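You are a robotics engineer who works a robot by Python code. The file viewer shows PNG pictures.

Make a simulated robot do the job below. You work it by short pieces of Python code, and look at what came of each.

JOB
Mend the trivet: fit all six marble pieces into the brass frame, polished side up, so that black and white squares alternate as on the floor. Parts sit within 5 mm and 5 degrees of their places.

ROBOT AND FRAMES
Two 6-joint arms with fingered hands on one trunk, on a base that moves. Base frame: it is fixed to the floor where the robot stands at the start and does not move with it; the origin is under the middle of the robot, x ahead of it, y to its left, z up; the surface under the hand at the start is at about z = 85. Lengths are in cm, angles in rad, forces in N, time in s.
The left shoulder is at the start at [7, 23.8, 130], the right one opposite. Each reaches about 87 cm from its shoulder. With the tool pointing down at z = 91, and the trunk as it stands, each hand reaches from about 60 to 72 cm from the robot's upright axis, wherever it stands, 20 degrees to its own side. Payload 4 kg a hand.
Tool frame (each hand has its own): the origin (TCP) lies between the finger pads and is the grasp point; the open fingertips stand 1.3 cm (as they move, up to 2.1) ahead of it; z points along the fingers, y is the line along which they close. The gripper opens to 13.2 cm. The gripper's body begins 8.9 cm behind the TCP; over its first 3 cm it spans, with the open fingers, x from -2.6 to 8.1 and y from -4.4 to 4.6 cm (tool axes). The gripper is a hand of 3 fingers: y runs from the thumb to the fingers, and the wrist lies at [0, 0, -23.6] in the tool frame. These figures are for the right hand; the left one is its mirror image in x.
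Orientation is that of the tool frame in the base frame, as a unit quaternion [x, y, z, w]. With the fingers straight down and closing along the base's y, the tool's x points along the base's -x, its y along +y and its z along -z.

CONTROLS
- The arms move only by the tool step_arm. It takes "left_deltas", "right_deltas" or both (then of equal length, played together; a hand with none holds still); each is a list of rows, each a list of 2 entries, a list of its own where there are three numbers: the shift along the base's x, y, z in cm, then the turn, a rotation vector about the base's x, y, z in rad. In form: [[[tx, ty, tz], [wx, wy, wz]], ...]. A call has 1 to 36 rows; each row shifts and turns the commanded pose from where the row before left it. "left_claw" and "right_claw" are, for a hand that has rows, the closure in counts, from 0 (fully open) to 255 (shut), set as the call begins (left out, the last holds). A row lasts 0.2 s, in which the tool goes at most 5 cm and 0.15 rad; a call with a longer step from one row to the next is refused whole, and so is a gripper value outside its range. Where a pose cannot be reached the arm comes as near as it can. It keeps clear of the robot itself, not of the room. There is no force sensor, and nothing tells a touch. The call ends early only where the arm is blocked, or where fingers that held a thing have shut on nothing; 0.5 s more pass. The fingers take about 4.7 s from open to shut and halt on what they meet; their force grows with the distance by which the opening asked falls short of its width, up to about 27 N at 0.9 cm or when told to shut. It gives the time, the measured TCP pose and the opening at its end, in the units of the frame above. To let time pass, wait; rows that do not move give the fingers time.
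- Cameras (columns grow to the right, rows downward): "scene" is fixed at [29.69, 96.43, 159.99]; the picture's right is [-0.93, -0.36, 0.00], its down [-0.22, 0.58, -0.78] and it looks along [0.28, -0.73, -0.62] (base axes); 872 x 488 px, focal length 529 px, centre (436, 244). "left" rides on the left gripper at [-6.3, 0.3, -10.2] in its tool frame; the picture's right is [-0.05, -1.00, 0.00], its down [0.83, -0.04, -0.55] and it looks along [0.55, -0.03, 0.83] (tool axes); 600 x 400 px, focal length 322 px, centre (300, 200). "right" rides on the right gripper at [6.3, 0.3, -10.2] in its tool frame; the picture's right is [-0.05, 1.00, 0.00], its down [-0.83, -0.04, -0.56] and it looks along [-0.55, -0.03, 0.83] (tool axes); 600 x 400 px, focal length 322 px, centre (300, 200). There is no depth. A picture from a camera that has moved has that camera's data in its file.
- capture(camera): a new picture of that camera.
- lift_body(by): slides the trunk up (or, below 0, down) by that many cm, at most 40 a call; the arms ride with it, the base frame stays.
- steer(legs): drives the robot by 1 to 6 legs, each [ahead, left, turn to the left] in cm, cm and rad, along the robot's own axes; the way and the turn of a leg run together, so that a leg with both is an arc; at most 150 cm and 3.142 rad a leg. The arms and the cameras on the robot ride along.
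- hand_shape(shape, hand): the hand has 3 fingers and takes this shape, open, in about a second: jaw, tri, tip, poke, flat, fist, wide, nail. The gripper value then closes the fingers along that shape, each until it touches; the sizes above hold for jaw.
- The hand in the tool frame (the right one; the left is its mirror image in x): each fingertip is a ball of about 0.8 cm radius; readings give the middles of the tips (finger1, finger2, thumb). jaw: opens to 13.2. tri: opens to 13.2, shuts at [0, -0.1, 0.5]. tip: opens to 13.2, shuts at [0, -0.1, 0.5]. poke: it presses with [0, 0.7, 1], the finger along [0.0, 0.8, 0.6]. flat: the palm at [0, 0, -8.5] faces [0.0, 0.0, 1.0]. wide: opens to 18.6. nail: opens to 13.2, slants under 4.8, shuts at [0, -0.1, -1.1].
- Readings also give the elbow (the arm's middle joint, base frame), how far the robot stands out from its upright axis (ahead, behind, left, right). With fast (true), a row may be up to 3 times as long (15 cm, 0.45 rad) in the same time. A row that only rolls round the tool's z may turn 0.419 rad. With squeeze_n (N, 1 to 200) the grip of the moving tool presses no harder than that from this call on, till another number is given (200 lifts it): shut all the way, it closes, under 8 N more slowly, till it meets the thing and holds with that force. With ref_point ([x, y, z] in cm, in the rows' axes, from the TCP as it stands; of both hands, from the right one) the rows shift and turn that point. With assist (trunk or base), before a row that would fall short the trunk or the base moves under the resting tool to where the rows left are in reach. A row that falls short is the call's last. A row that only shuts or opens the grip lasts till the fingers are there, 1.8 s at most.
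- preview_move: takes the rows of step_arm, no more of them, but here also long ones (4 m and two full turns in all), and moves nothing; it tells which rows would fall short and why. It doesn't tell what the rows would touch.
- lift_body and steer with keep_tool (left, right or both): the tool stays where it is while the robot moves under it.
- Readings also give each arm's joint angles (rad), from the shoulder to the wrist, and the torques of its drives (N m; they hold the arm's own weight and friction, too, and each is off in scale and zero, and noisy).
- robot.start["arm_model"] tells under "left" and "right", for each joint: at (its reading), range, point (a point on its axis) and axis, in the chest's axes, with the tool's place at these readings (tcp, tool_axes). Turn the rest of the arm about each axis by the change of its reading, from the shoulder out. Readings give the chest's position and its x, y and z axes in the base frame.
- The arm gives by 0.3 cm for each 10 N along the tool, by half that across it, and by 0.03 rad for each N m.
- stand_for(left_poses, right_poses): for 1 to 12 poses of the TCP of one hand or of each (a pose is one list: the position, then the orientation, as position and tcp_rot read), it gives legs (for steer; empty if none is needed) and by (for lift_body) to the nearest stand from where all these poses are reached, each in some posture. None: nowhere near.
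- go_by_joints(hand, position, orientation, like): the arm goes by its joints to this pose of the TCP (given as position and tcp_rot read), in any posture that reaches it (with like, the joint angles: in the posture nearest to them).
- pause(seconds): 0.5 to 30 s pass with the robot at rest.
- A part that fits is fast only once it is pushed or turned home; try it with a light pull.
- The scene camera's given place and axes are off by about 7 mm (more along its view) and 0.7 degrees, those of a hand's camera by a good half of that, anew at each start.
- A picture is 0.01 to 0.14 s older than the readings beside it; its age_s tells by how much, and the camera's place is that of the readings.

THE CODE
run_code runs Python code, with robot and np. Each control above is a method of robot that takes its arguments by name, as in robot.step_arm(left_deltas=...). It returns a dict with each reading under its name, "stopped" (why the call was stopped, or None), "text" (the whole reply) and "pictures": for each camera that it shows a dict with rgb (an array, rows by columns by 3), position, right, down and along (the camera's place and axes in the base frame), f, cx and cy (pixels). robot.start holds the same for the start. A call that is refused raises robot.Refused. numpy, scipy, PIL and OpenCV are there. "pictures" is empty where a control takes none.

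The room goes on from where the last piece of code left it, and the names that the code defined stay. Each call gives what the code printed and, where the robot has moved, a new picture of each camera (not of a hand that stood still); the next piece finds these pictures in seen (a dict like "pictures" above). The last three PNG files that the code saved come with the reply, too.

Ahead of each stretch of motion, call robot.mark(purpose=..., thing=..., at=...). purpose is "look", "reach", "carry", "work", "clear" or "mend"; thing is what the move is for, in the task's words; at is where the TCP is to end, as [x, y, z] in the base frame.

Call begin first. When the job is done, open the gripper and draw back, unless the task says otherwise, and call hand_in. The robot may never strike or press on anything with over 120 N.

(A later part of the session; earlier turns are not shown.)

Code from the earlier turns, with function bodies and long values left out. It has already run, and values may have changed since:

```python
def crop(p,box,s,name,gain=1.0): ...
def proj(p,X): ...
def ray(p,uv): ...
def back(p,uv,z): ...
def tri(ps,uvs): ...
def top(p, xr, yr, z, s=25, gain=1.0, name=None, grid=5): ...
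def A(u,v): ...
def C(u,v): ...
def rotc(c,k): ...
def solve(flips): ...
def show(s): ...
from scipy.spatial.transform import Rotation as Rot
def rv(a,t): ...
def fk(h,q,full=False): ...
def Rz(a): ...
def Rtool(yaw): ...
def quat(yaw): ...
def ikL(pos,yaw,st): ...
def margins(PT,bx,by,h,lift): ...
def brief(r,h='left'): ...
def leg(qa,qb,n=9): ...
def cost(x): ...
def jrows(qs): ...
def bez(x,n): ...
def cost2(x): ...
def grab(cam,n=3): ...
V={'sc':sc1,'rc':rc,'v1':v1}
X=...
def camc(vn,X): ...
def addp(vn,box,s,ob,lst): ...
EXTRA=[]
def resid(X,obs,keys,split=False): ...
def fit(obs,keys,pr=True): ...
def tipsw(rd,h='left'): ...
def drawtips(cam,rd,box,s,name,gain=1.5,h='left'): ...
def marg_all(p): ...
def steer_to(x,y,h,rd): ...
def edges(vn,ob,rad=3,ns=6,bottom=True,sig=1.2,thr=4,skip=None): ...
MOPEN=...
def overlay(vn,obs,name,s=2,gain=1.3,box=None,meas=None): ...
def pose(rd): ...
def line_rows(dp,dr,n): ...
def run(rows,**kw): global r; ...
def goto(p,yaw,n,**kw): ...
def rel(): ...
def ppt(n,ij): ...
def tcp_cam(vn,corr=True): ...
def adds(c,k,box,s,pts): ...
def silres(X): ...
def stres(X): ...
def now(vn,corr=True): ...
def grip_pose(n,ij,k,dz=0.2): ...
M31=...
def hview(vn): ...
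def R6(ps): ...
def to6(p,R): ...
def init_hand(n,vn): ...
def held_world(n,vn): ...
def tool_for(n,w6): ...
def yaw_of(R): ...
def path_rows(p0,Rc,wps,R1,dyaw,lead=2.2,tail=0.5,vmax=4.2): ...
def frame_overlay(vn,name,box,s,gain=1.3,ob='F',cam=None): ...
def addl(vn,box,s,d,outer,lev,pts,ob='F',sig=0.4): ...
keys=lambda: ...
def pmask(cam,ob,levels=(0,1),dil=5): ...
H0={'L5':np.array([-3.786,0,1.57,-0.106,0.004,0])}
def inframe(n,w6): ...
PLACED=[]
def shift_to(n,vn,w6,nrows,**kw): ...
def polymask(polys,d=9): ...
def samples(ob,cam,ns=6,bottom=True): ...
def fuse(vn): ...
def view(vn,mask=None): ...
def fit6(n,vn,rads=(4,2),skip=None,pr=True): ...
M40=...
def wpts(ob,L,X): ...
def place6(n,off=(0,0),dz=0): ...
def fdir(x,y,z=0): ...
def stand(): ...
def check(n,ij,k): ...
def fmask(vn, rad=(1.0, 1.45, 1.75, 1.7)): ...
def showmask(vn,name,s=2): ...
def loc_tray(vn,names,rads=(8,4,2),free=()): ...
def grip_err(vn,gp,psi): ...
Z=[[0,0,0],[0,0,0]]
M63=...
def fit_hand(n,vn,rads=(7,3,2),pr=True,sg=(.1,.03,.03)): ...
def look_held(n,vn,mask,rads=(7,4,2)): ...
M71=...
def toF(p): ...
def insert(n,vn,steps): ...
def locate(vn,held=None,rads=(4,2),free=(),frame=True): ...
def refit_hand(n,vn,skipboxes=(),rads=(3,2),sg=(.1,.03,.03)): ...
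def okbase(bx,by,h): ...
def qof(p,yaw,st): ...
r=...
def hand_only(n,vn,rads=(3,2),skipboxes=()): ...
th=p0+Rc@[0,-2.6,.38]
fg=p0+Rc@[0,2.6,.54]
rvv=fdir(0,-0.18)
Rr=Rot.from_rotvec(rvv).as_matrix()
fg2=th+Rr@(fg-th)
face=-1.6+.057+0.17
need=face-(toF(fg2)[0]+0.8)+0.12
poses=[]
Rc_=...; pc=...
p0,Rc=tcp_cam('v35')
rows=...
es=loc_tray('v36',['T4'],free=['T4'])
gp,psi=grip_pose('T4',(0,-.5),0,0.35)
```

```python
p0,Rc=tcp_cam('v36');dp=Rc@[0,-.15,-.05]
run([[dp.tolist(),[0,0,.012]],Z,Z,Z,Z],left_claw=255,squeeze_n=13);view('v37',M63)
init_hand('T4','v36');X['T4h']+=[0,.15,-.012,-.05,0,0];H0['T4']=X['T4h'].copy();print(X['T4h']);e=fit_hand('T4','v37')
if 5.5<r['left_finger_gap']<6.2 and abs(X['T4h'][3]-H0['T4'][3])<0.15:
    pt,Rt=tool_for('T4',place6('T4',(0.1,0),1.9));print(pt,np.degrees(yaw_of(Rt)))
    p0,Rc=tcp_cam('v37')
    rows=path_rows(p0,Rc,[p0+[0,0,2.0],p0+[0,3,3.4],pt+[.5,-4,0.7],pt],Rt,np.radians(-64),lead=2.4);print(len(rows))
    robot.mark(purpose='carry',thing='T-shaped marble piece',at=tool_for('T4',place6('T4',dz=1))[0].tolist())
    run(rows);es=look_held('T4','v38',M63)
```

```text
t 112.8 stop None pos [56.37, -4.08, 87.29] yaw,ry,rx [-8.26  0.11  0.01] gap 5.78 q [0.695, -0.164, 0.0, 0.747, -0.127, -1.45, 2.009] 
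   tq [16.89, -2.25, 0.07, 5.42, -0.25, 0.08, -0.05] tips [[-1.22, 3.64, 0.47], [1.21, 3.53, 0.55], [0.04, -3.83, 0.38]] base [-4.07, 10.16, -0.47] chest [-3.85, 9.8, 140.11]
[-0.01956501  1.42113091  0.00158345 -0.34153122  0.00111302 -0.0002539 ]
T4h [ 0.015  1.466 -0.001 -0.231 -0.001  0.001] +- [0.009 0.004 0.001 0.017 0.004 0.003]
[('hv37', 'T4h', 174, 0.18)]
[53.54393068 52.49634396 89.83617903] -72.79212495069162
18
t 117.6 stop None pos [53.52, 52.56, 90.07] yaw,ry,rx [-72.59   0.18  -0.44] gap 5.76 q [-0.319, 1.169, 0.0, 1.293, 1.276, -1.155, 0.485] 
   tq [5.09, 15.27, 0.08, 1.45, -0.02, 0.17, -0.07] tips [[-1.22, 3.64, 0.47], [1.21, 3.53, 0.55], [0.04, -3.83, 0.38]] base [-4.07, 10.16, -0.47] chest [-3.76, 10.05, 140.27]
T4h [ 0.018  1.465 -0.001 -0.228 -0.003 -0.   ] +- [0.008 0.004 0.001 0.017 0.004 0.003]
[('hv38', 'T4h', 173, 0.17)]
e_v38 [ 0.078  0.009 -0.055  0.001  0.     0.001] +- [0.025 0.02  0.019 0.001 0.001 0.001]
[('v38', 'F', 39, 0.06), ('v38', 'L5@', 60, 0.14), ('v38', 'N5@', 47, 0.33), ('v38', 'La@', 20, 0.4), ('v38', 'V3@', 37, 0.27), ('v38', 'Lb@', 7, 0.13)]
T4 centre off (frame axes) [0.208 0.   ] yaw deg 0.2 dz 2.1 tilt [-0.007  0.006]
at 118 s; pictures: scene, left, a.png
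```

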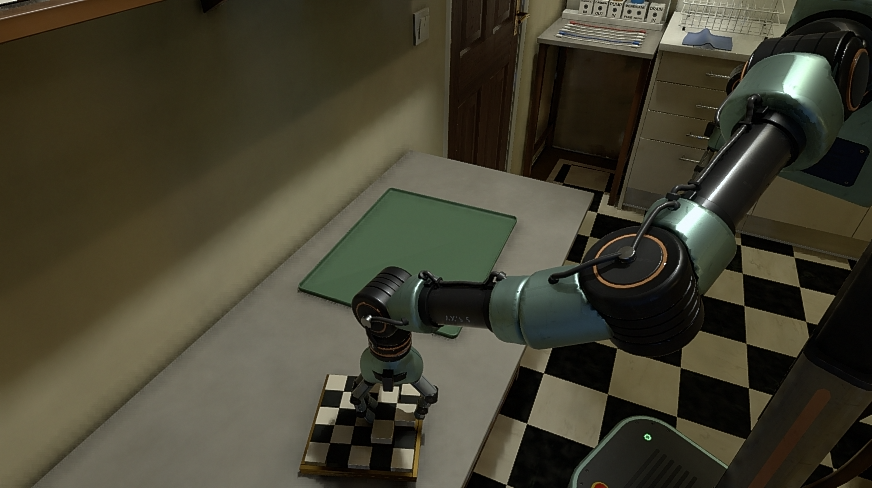

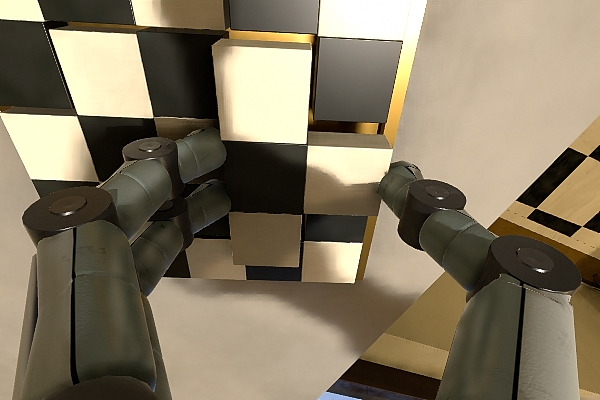

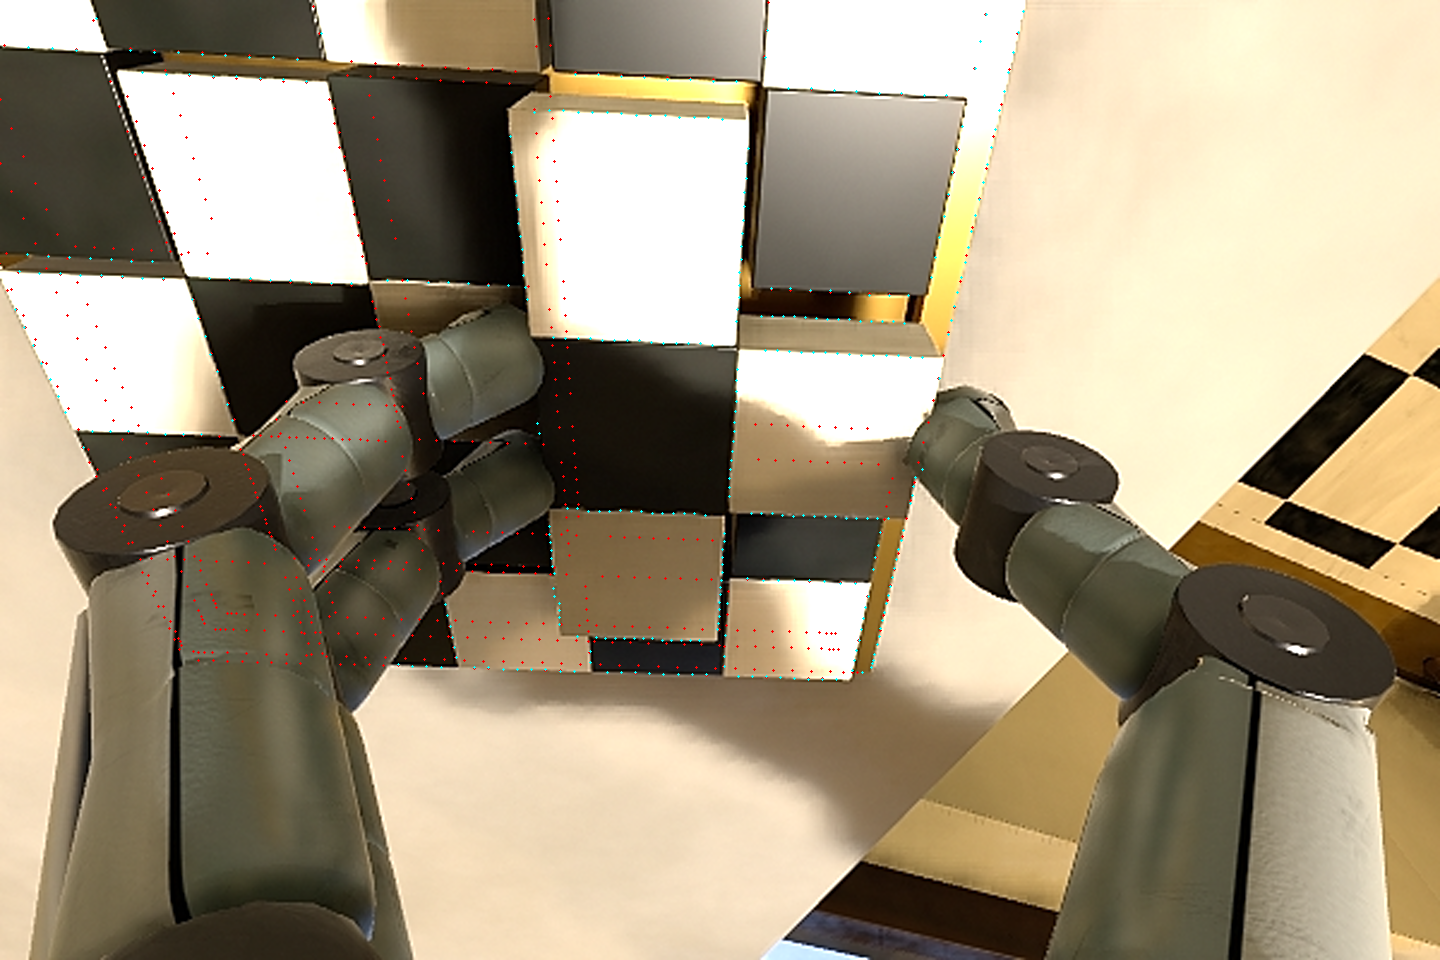

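```python
insert('T4','v38',[(.12,0,1.8),(.11,0,1.45),(.11,0,1.12)]);view('v39',M63)
eh=hand_only('T4','v39');es=locate('v39','T4',(6,3,2));inframe('T4',held_world('T4','v39'));print(tcp_cam('v39')[0])
overlay('v39',[k+'@' for k in PLACED],'a.png',2.4,gain=1.3,meas=es+[{**eh,'v':'v39'}])
```

```text
[[[-0.086, -0.025, -0.31], [0.007, -0.006, -0.003]], [[-0.01, -0.003, -0.35], [0.0, 0.0, 0.0]], [[0.0, 0.0, -0.33], [0.0, 0.0, 0.0]]] [53.55384608 52.50169948 89.05036272]
t 118.6 stop None pos [53.72, 52.46, 89.14] yaw,ry,rx [-73.17  -0.48   0.07] gap 5.76 q [-0.298, 1.133, 0.0, 1.281, 1.23, -1.154, 0.471] 
   tq [4.23, 12.61, 0.0, 1.55, 0.04, -0.02, -0.06] tips [[-1.22, 3.64, 0.47], [1.21, 3.53, 0.55], [0.04, -3.83, 0.38]] base [-4.07, 10.16, -0.47] chest [-3.86, 10.04, 140.06]
T4h [ 0.027  1.455 -0.002 -0.199  0.003 -0.002] +- [0.006 0.003 0.001 0.013 0.003 0.002]
[('hv39', 'T4h', 161, 0.16)]
e_v39 [-0.091  0.039  0.028 -0.001  0.001  0.001] +- [0.022 0.018 0.018 0.001 0.001 0.001]
[('v39', 'F', 47, 0.06), ('v39', 'L5@', 69, 0.15), ('v39', 'N5@', 35, 0.3), ('v39', 'La@', 19, 0.64), ('v39', 'V3@', 23, 0.3), ('v39', 'Lb@', 4, 0.29)]
T4 centre off (frame axes) [ 0.111 -0.146] yaw deg -0.36 dz 1.21 tilt [-0.002 -0.01 ]
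[53.60369483 52.37917443 89.10367243]
at 119 s; pictures: scene, left, a.png
```

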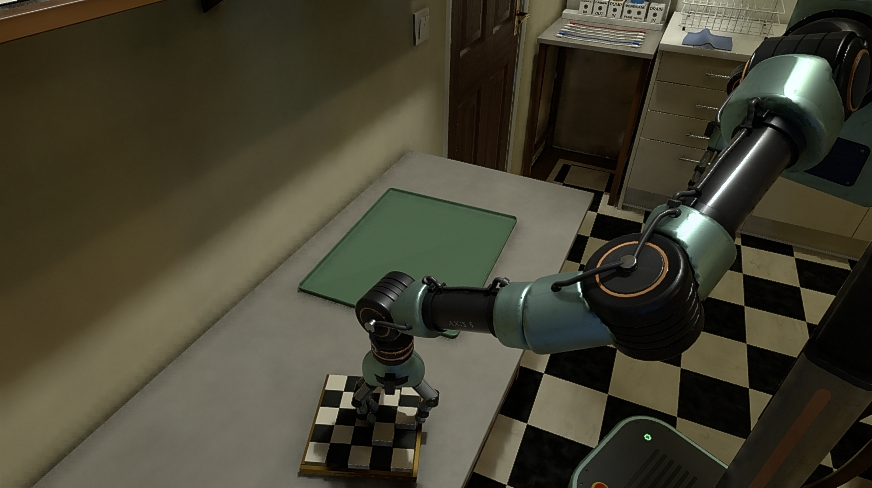

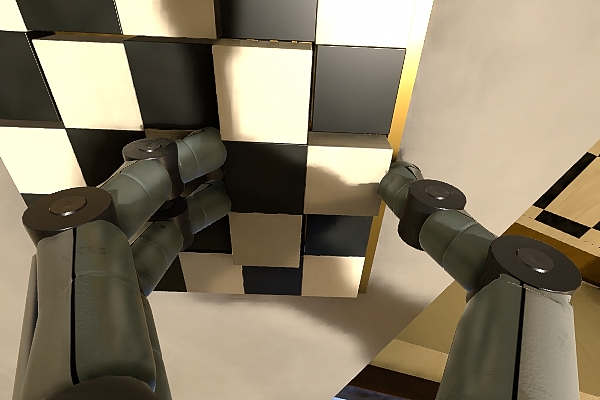

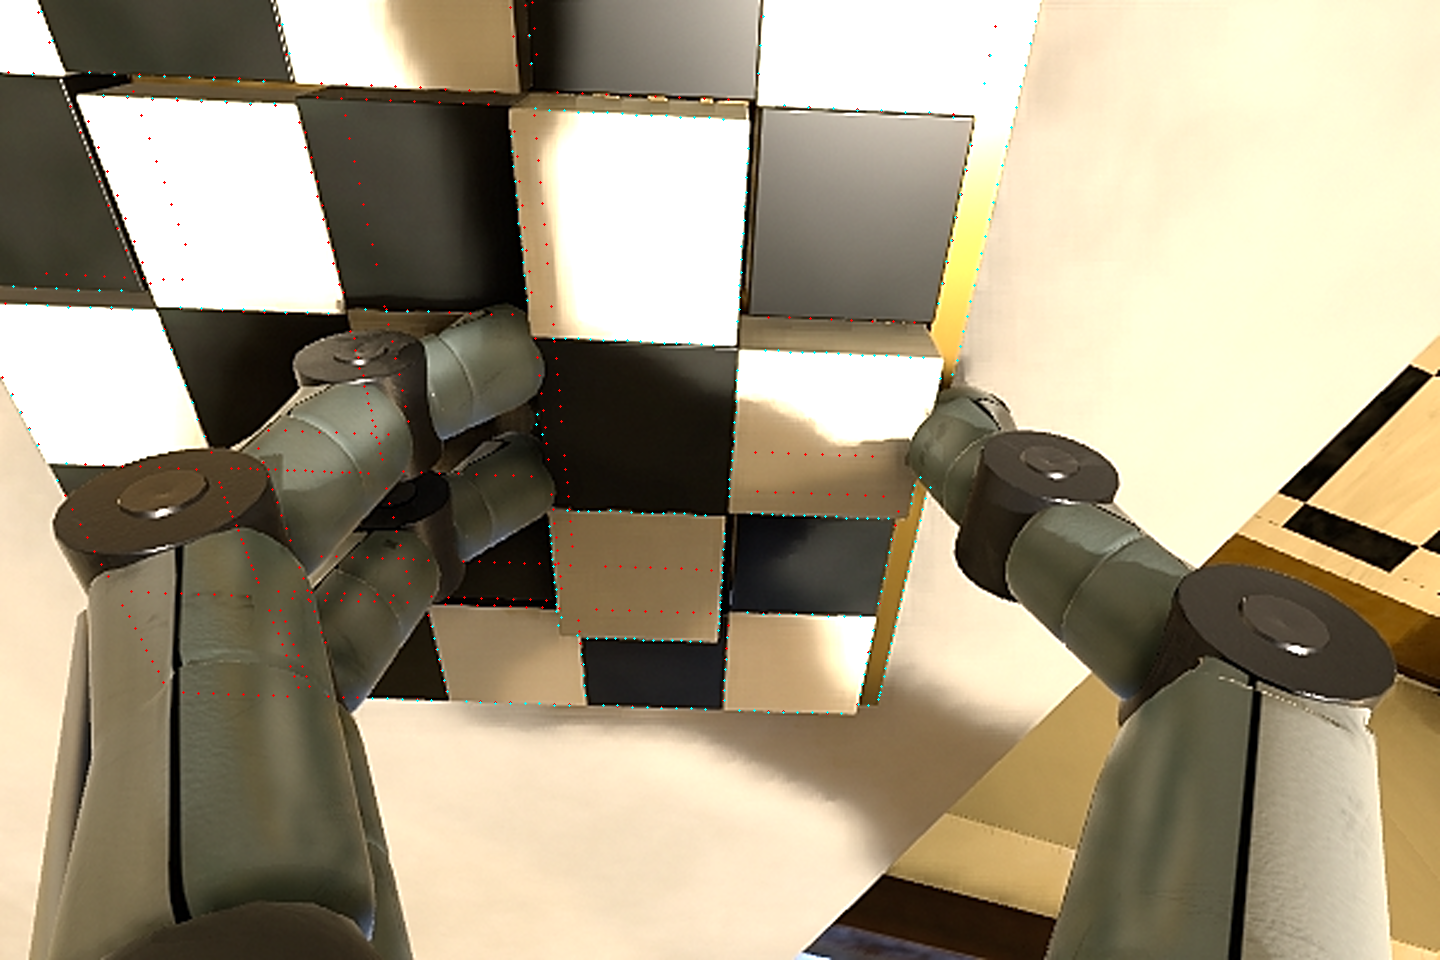

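```python
run([[fdir(0,.11,0).tolist(),[0,0,.003]]])
robot.mark(purpose='clear',thing='T-shaped marble piece',at=r['left_position'])
run([Z],left_claw=120);view('v40',M71)
X['T4@']=place6('T4',(.08,0))[:3];PLACED.append('T4')
es=locate('v40',None,(6,3,2),free=['T4@']);inframe('T4',X['T4@']);fit6('T4','v40',(2,1.5))
overlay('v40',[k+'@' for k in PLACED],'a.png',2.4,gain=1.1,meas=es)
```

```text
t 119.3 stop None pos [53.72, 52.5, 89.11] yaw,ry,rx [-72.75  -0.78   0.28] gap 5.76 q [-0.311, 1.136, 0.0, 1.288, 1.23, -1.141, 0.482] 
   tq [3.09, 13.7, 0.1, 0.24, -0.38, -0.05, -0.03] tips [[-1.22, 3.64, 0.47], [1.21, 3.53, 0.55], [0.04, -3.83, 0.38]] base [-4.07, 10.16, -0.47] chest [-3.84, 9.99, 140.05]
t 120.8 stop None pos [53.51, 52.42, 89.09] yaw,ry,rx [-72.75  -0.68   0.35] gap 7.15 q [-0.312, 1.138, 0.0, 1.288, 1.23, -1.14, 0.485] 
   tq [3.27, 13.13, -0.02, 1.34, -0.12, 0.3, -0.04] tips [[-1.27, 4.37, 0.59], [1.15, 4.52, 0.61], [-0.01, -4.38, 0.4]] base [-4.07, 10.16, -0.47] chest [-3.91, 10.0, 140.05]
e_v40 [ 0.016  0.079 -0.049 -0.001  0.001  0.   ] +- [0.02  0.017 0.015 0.001 0.001 0.001]
T4@ [54.8   52.83   5.021] +- [0.01  0.014 0.003]
[('v40', 'F', 55, 0.09), ('v40', 'L5@', 76, 0.14), ('v40', 'N5@', 34, 0.46), ('v40', 'La@', 19, 0.44), ('v40', 'V3@', 23, 0.17), ('v40', 'Lb@', 29, 0.5), ('v40', 'T4@', 56, 0.16)]
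T4 centre off (frame axes) [-0.068 -0.046] yaw deg 0.51
T4w [54.795 52.82   5.021 87.724  0.    -0.004] +- [0.004 0.006 0.001 0.015 0.003 0.004]
[('v40', 'T4w', 146, 0.16)]
T4 centre off (frame axes) [-0.076 -0.054] yaw deg 0.55 dz 0.02 tilt [ 0.    -0.004]
at 121 s; pictures: scene, left, a.png
```

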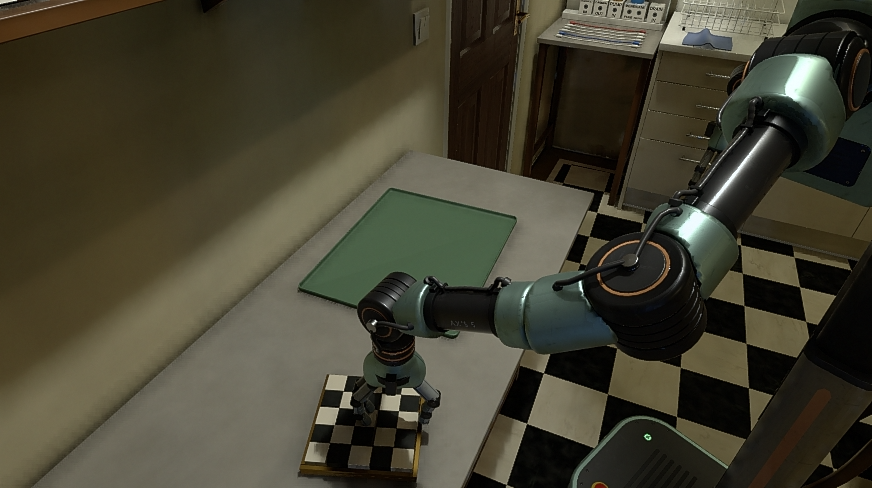

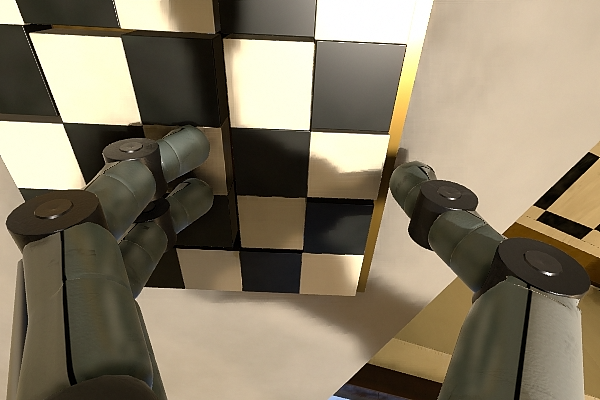

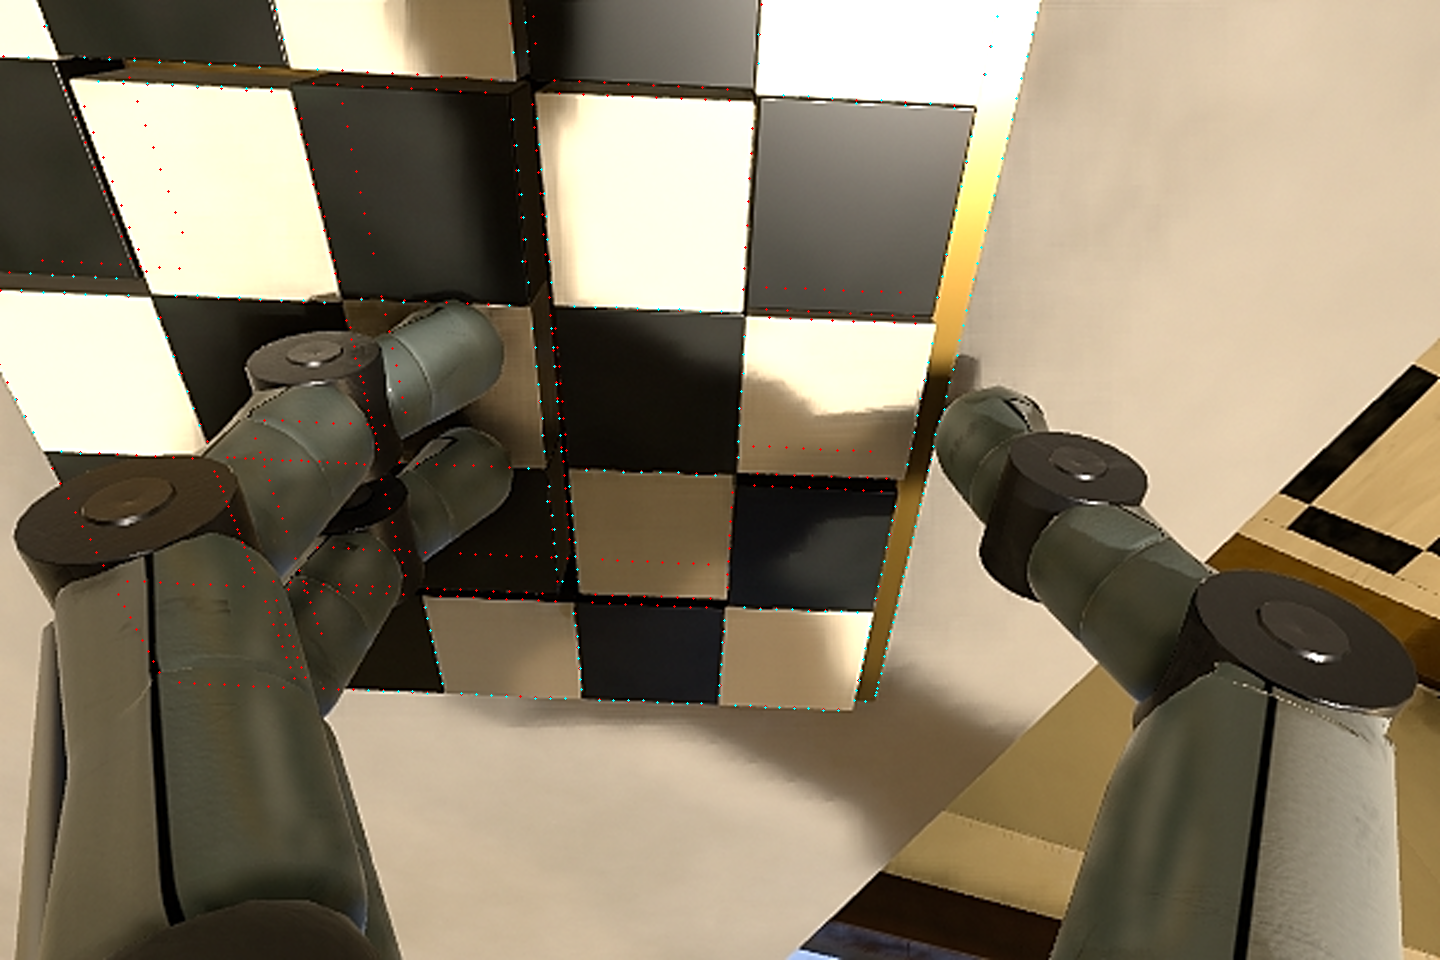

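```python
p0,Rc=tcp_cam('v40');pe=np.array([59,35,101.])
rows=path_rows(p0,Rc,[p0+[.3,-.3,1.5],pe],Rtool(np.radians(-73)),0,lead=1.5)
robot.mark(purpose='clear',thing='mended trivet',at=pe.tolist())
run(rows,left_claw=0);view('v41',MOPEN)
es=locate('v41',None,(5,3,1.5),free=[k+'@' for k in PLACED])
for n in PLACED: inframe(n,X[n+'@'])
for n in PLACED: fit6(n,'v41',(1.2,1),pr=False)
top(camc('v41',X),(45,71),(41,67),87.7,32,1.1,'a.png',0)
c=camc('sc',X);c['rgb']=V['v41']['scene']['rgb'];frame_overlay('sc','b.png',(290,362,440,488),8,1.4,cam=c)
```

```text
t 123.3 stop None pos [58.99, 35.17, 100.72] yaw,ry,rx [-72.91   0.62  -0.26] gap 13.15 q [0.188, 0.873, 0.0, 1.571, 0.88, -1.765, 0.764] 
   tq [9.69, 10.47, 0.03, 3.33, -0.22, 0.18, -0.12] tips [[-1.21, 7.4, 0.56], [1.2, 7.38, 0.61], [0.05, -7.49, 0.45]] base [-4.07, 10.16, -0.47] chest [-3.83, 9.95, 140.15]
e_v41 [-0.046 -0.008  0.01  -0.     0.     0.001] +- [0.056 0.076 0.048 0.002 0.002 0.001]
L5@ [49.838 58.15   1.87 ] +- [0.037 0.096 0.008]
N5@ [64.079 55.854  3.438] +- [0.04  0.09  0.008]
La@ [65.998 49.566  3.438] +- [0.035 0.082 0.008]
V3@ [53.705 45.756  0.316] +- [0.036 0.078 0.01 ]
Lb@ [57.132 56.962  3.467] +- [0.061 0.089 0.054]
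T4@ [54.795 52.854  5.029] +- [0.043 0.089 0.041]
[('v41', 'F', 91, 0.07), ('v41', 'L5@', 75, 0.16), ('v41', 'N5@', 48, 0.12), ('v41', 'La@', 54, 0.15), ('v41', 'V3@', 45, 0.19), ('v41', 'Lb@', 18, 0.09), ('v41', 'T4@', 26, 0.28)]
L5 centre off (frame axes) [-0.042  0.107] yaw deg -0.02
N5 centre off (frame axes) [0.094 0.119] yaw deg -0.15
La centre off (frame axes) [ 0.072 -0.052] yaw deg -0.15
V3 centre off (frame axes) [-0.018 -0.057] yaw deg 0.96
Lb centre off (frame axes) [0.24  0.044] yaw deg 1.48
T4 centre off (frame axes) [-0.066 -0.028] yaw deg 1.0
L5 centre off (frame axes) [-0.044 -0.011] yaw deg -0.09 dz 0.06 tilt [0.029 0.012]
N5 centre off (frame axes) [ 0.043 -0.032] yaw deg 0.02 dz 0.13 tilt [-0.004  0.002]
La centre off (frame axes) [-0.02  -0.224] yaw deg 0.41 dz 0.19 tilt [-0.01   0.013]
V3 centre off (frame axes) [ 0.003 -0.162] yaw deg 1.1 dz 0.17 tilt [0.016 0.009]
Lb centre off (frame axes) [ 0.141 -0.274] yaw deg 0.36 dz 0.32 tilt [0.008 0.025]
T4 centre off (frame axes) [-0.074 -0.144] yaw deg 0.42 dz 0.13 tilt [-0.002 -0.   ]
at 123 s; pictures: scene, left, a.png, b.png
```

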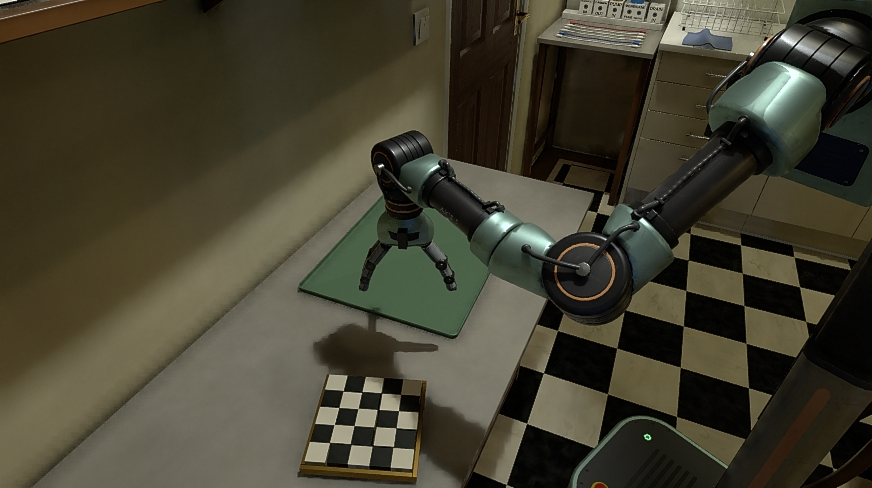

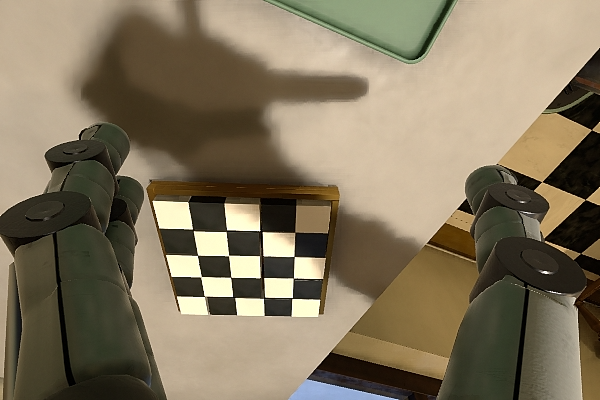

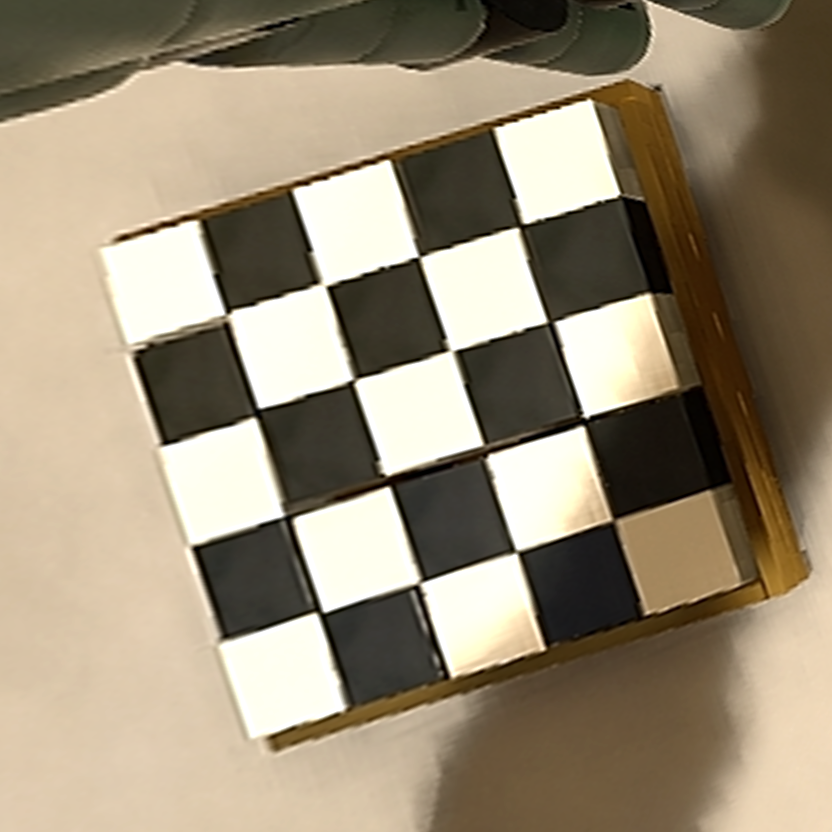

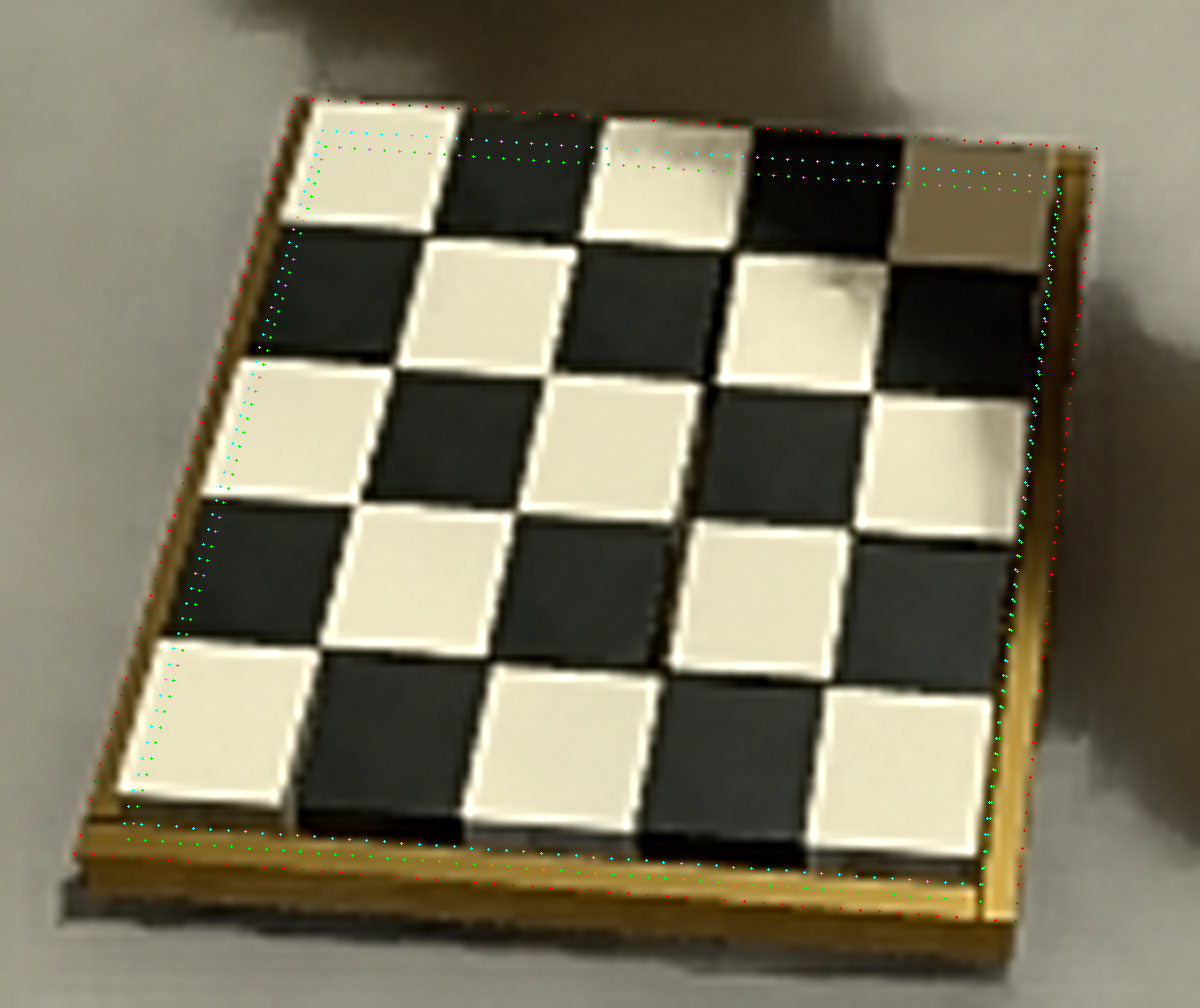

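```python
V['sf']={**V['v41']['scene'],'cam':'scene','mask':None}
old=EXTRA[:];EXTRA[:]=[]
for n in PLACED:
    X[n+'w']=np.r_[X[n+'@'],X['zp'],0,0]
    for rad in(1.5,1):
        es=[e for e in(edges(v,n+'w',rad,ns=10,bottom=False,sig=.6) for v in('v41','sf')) if e];fit(es,[n+'w'],False)
    inframe(n,X.pop(n+'w'))
EXTRA[:]=old
```

```text
L5 centre off (frame axes) [-0.03   0.056] yaw deg -0.16 dz 0.0 tilt [0.024 0.008]
N5 centre off (frame axes) [0.09 0.08] yaw deg 0.0 dz 0.03 tilt [-0.    -0.004]
La centre off (frame axes) [ 0.077 -0.036] yaw deg 0.02 dz -0.02 tilt [-0.01 -0.  ]
V3 centre off (frame axes) [ 0.012 -0.031] yaw deg 0.65 dz 0.0 tilt [ 0.016 -0.001]
Lb centre off (frame axes) [ 0.203 -0.015] yaw deg 0.17 dz 0.07 tilt [0.014 0.014]
T4 centre off (frame axes) [-0.064 -0.044] yaw deg 0.42 dz 0.03 tilt [0.001 0.   ]
at 123 s; pictures: none, as the robot has not moved
```

Request:
hand_in()

```text
Handed in.
```

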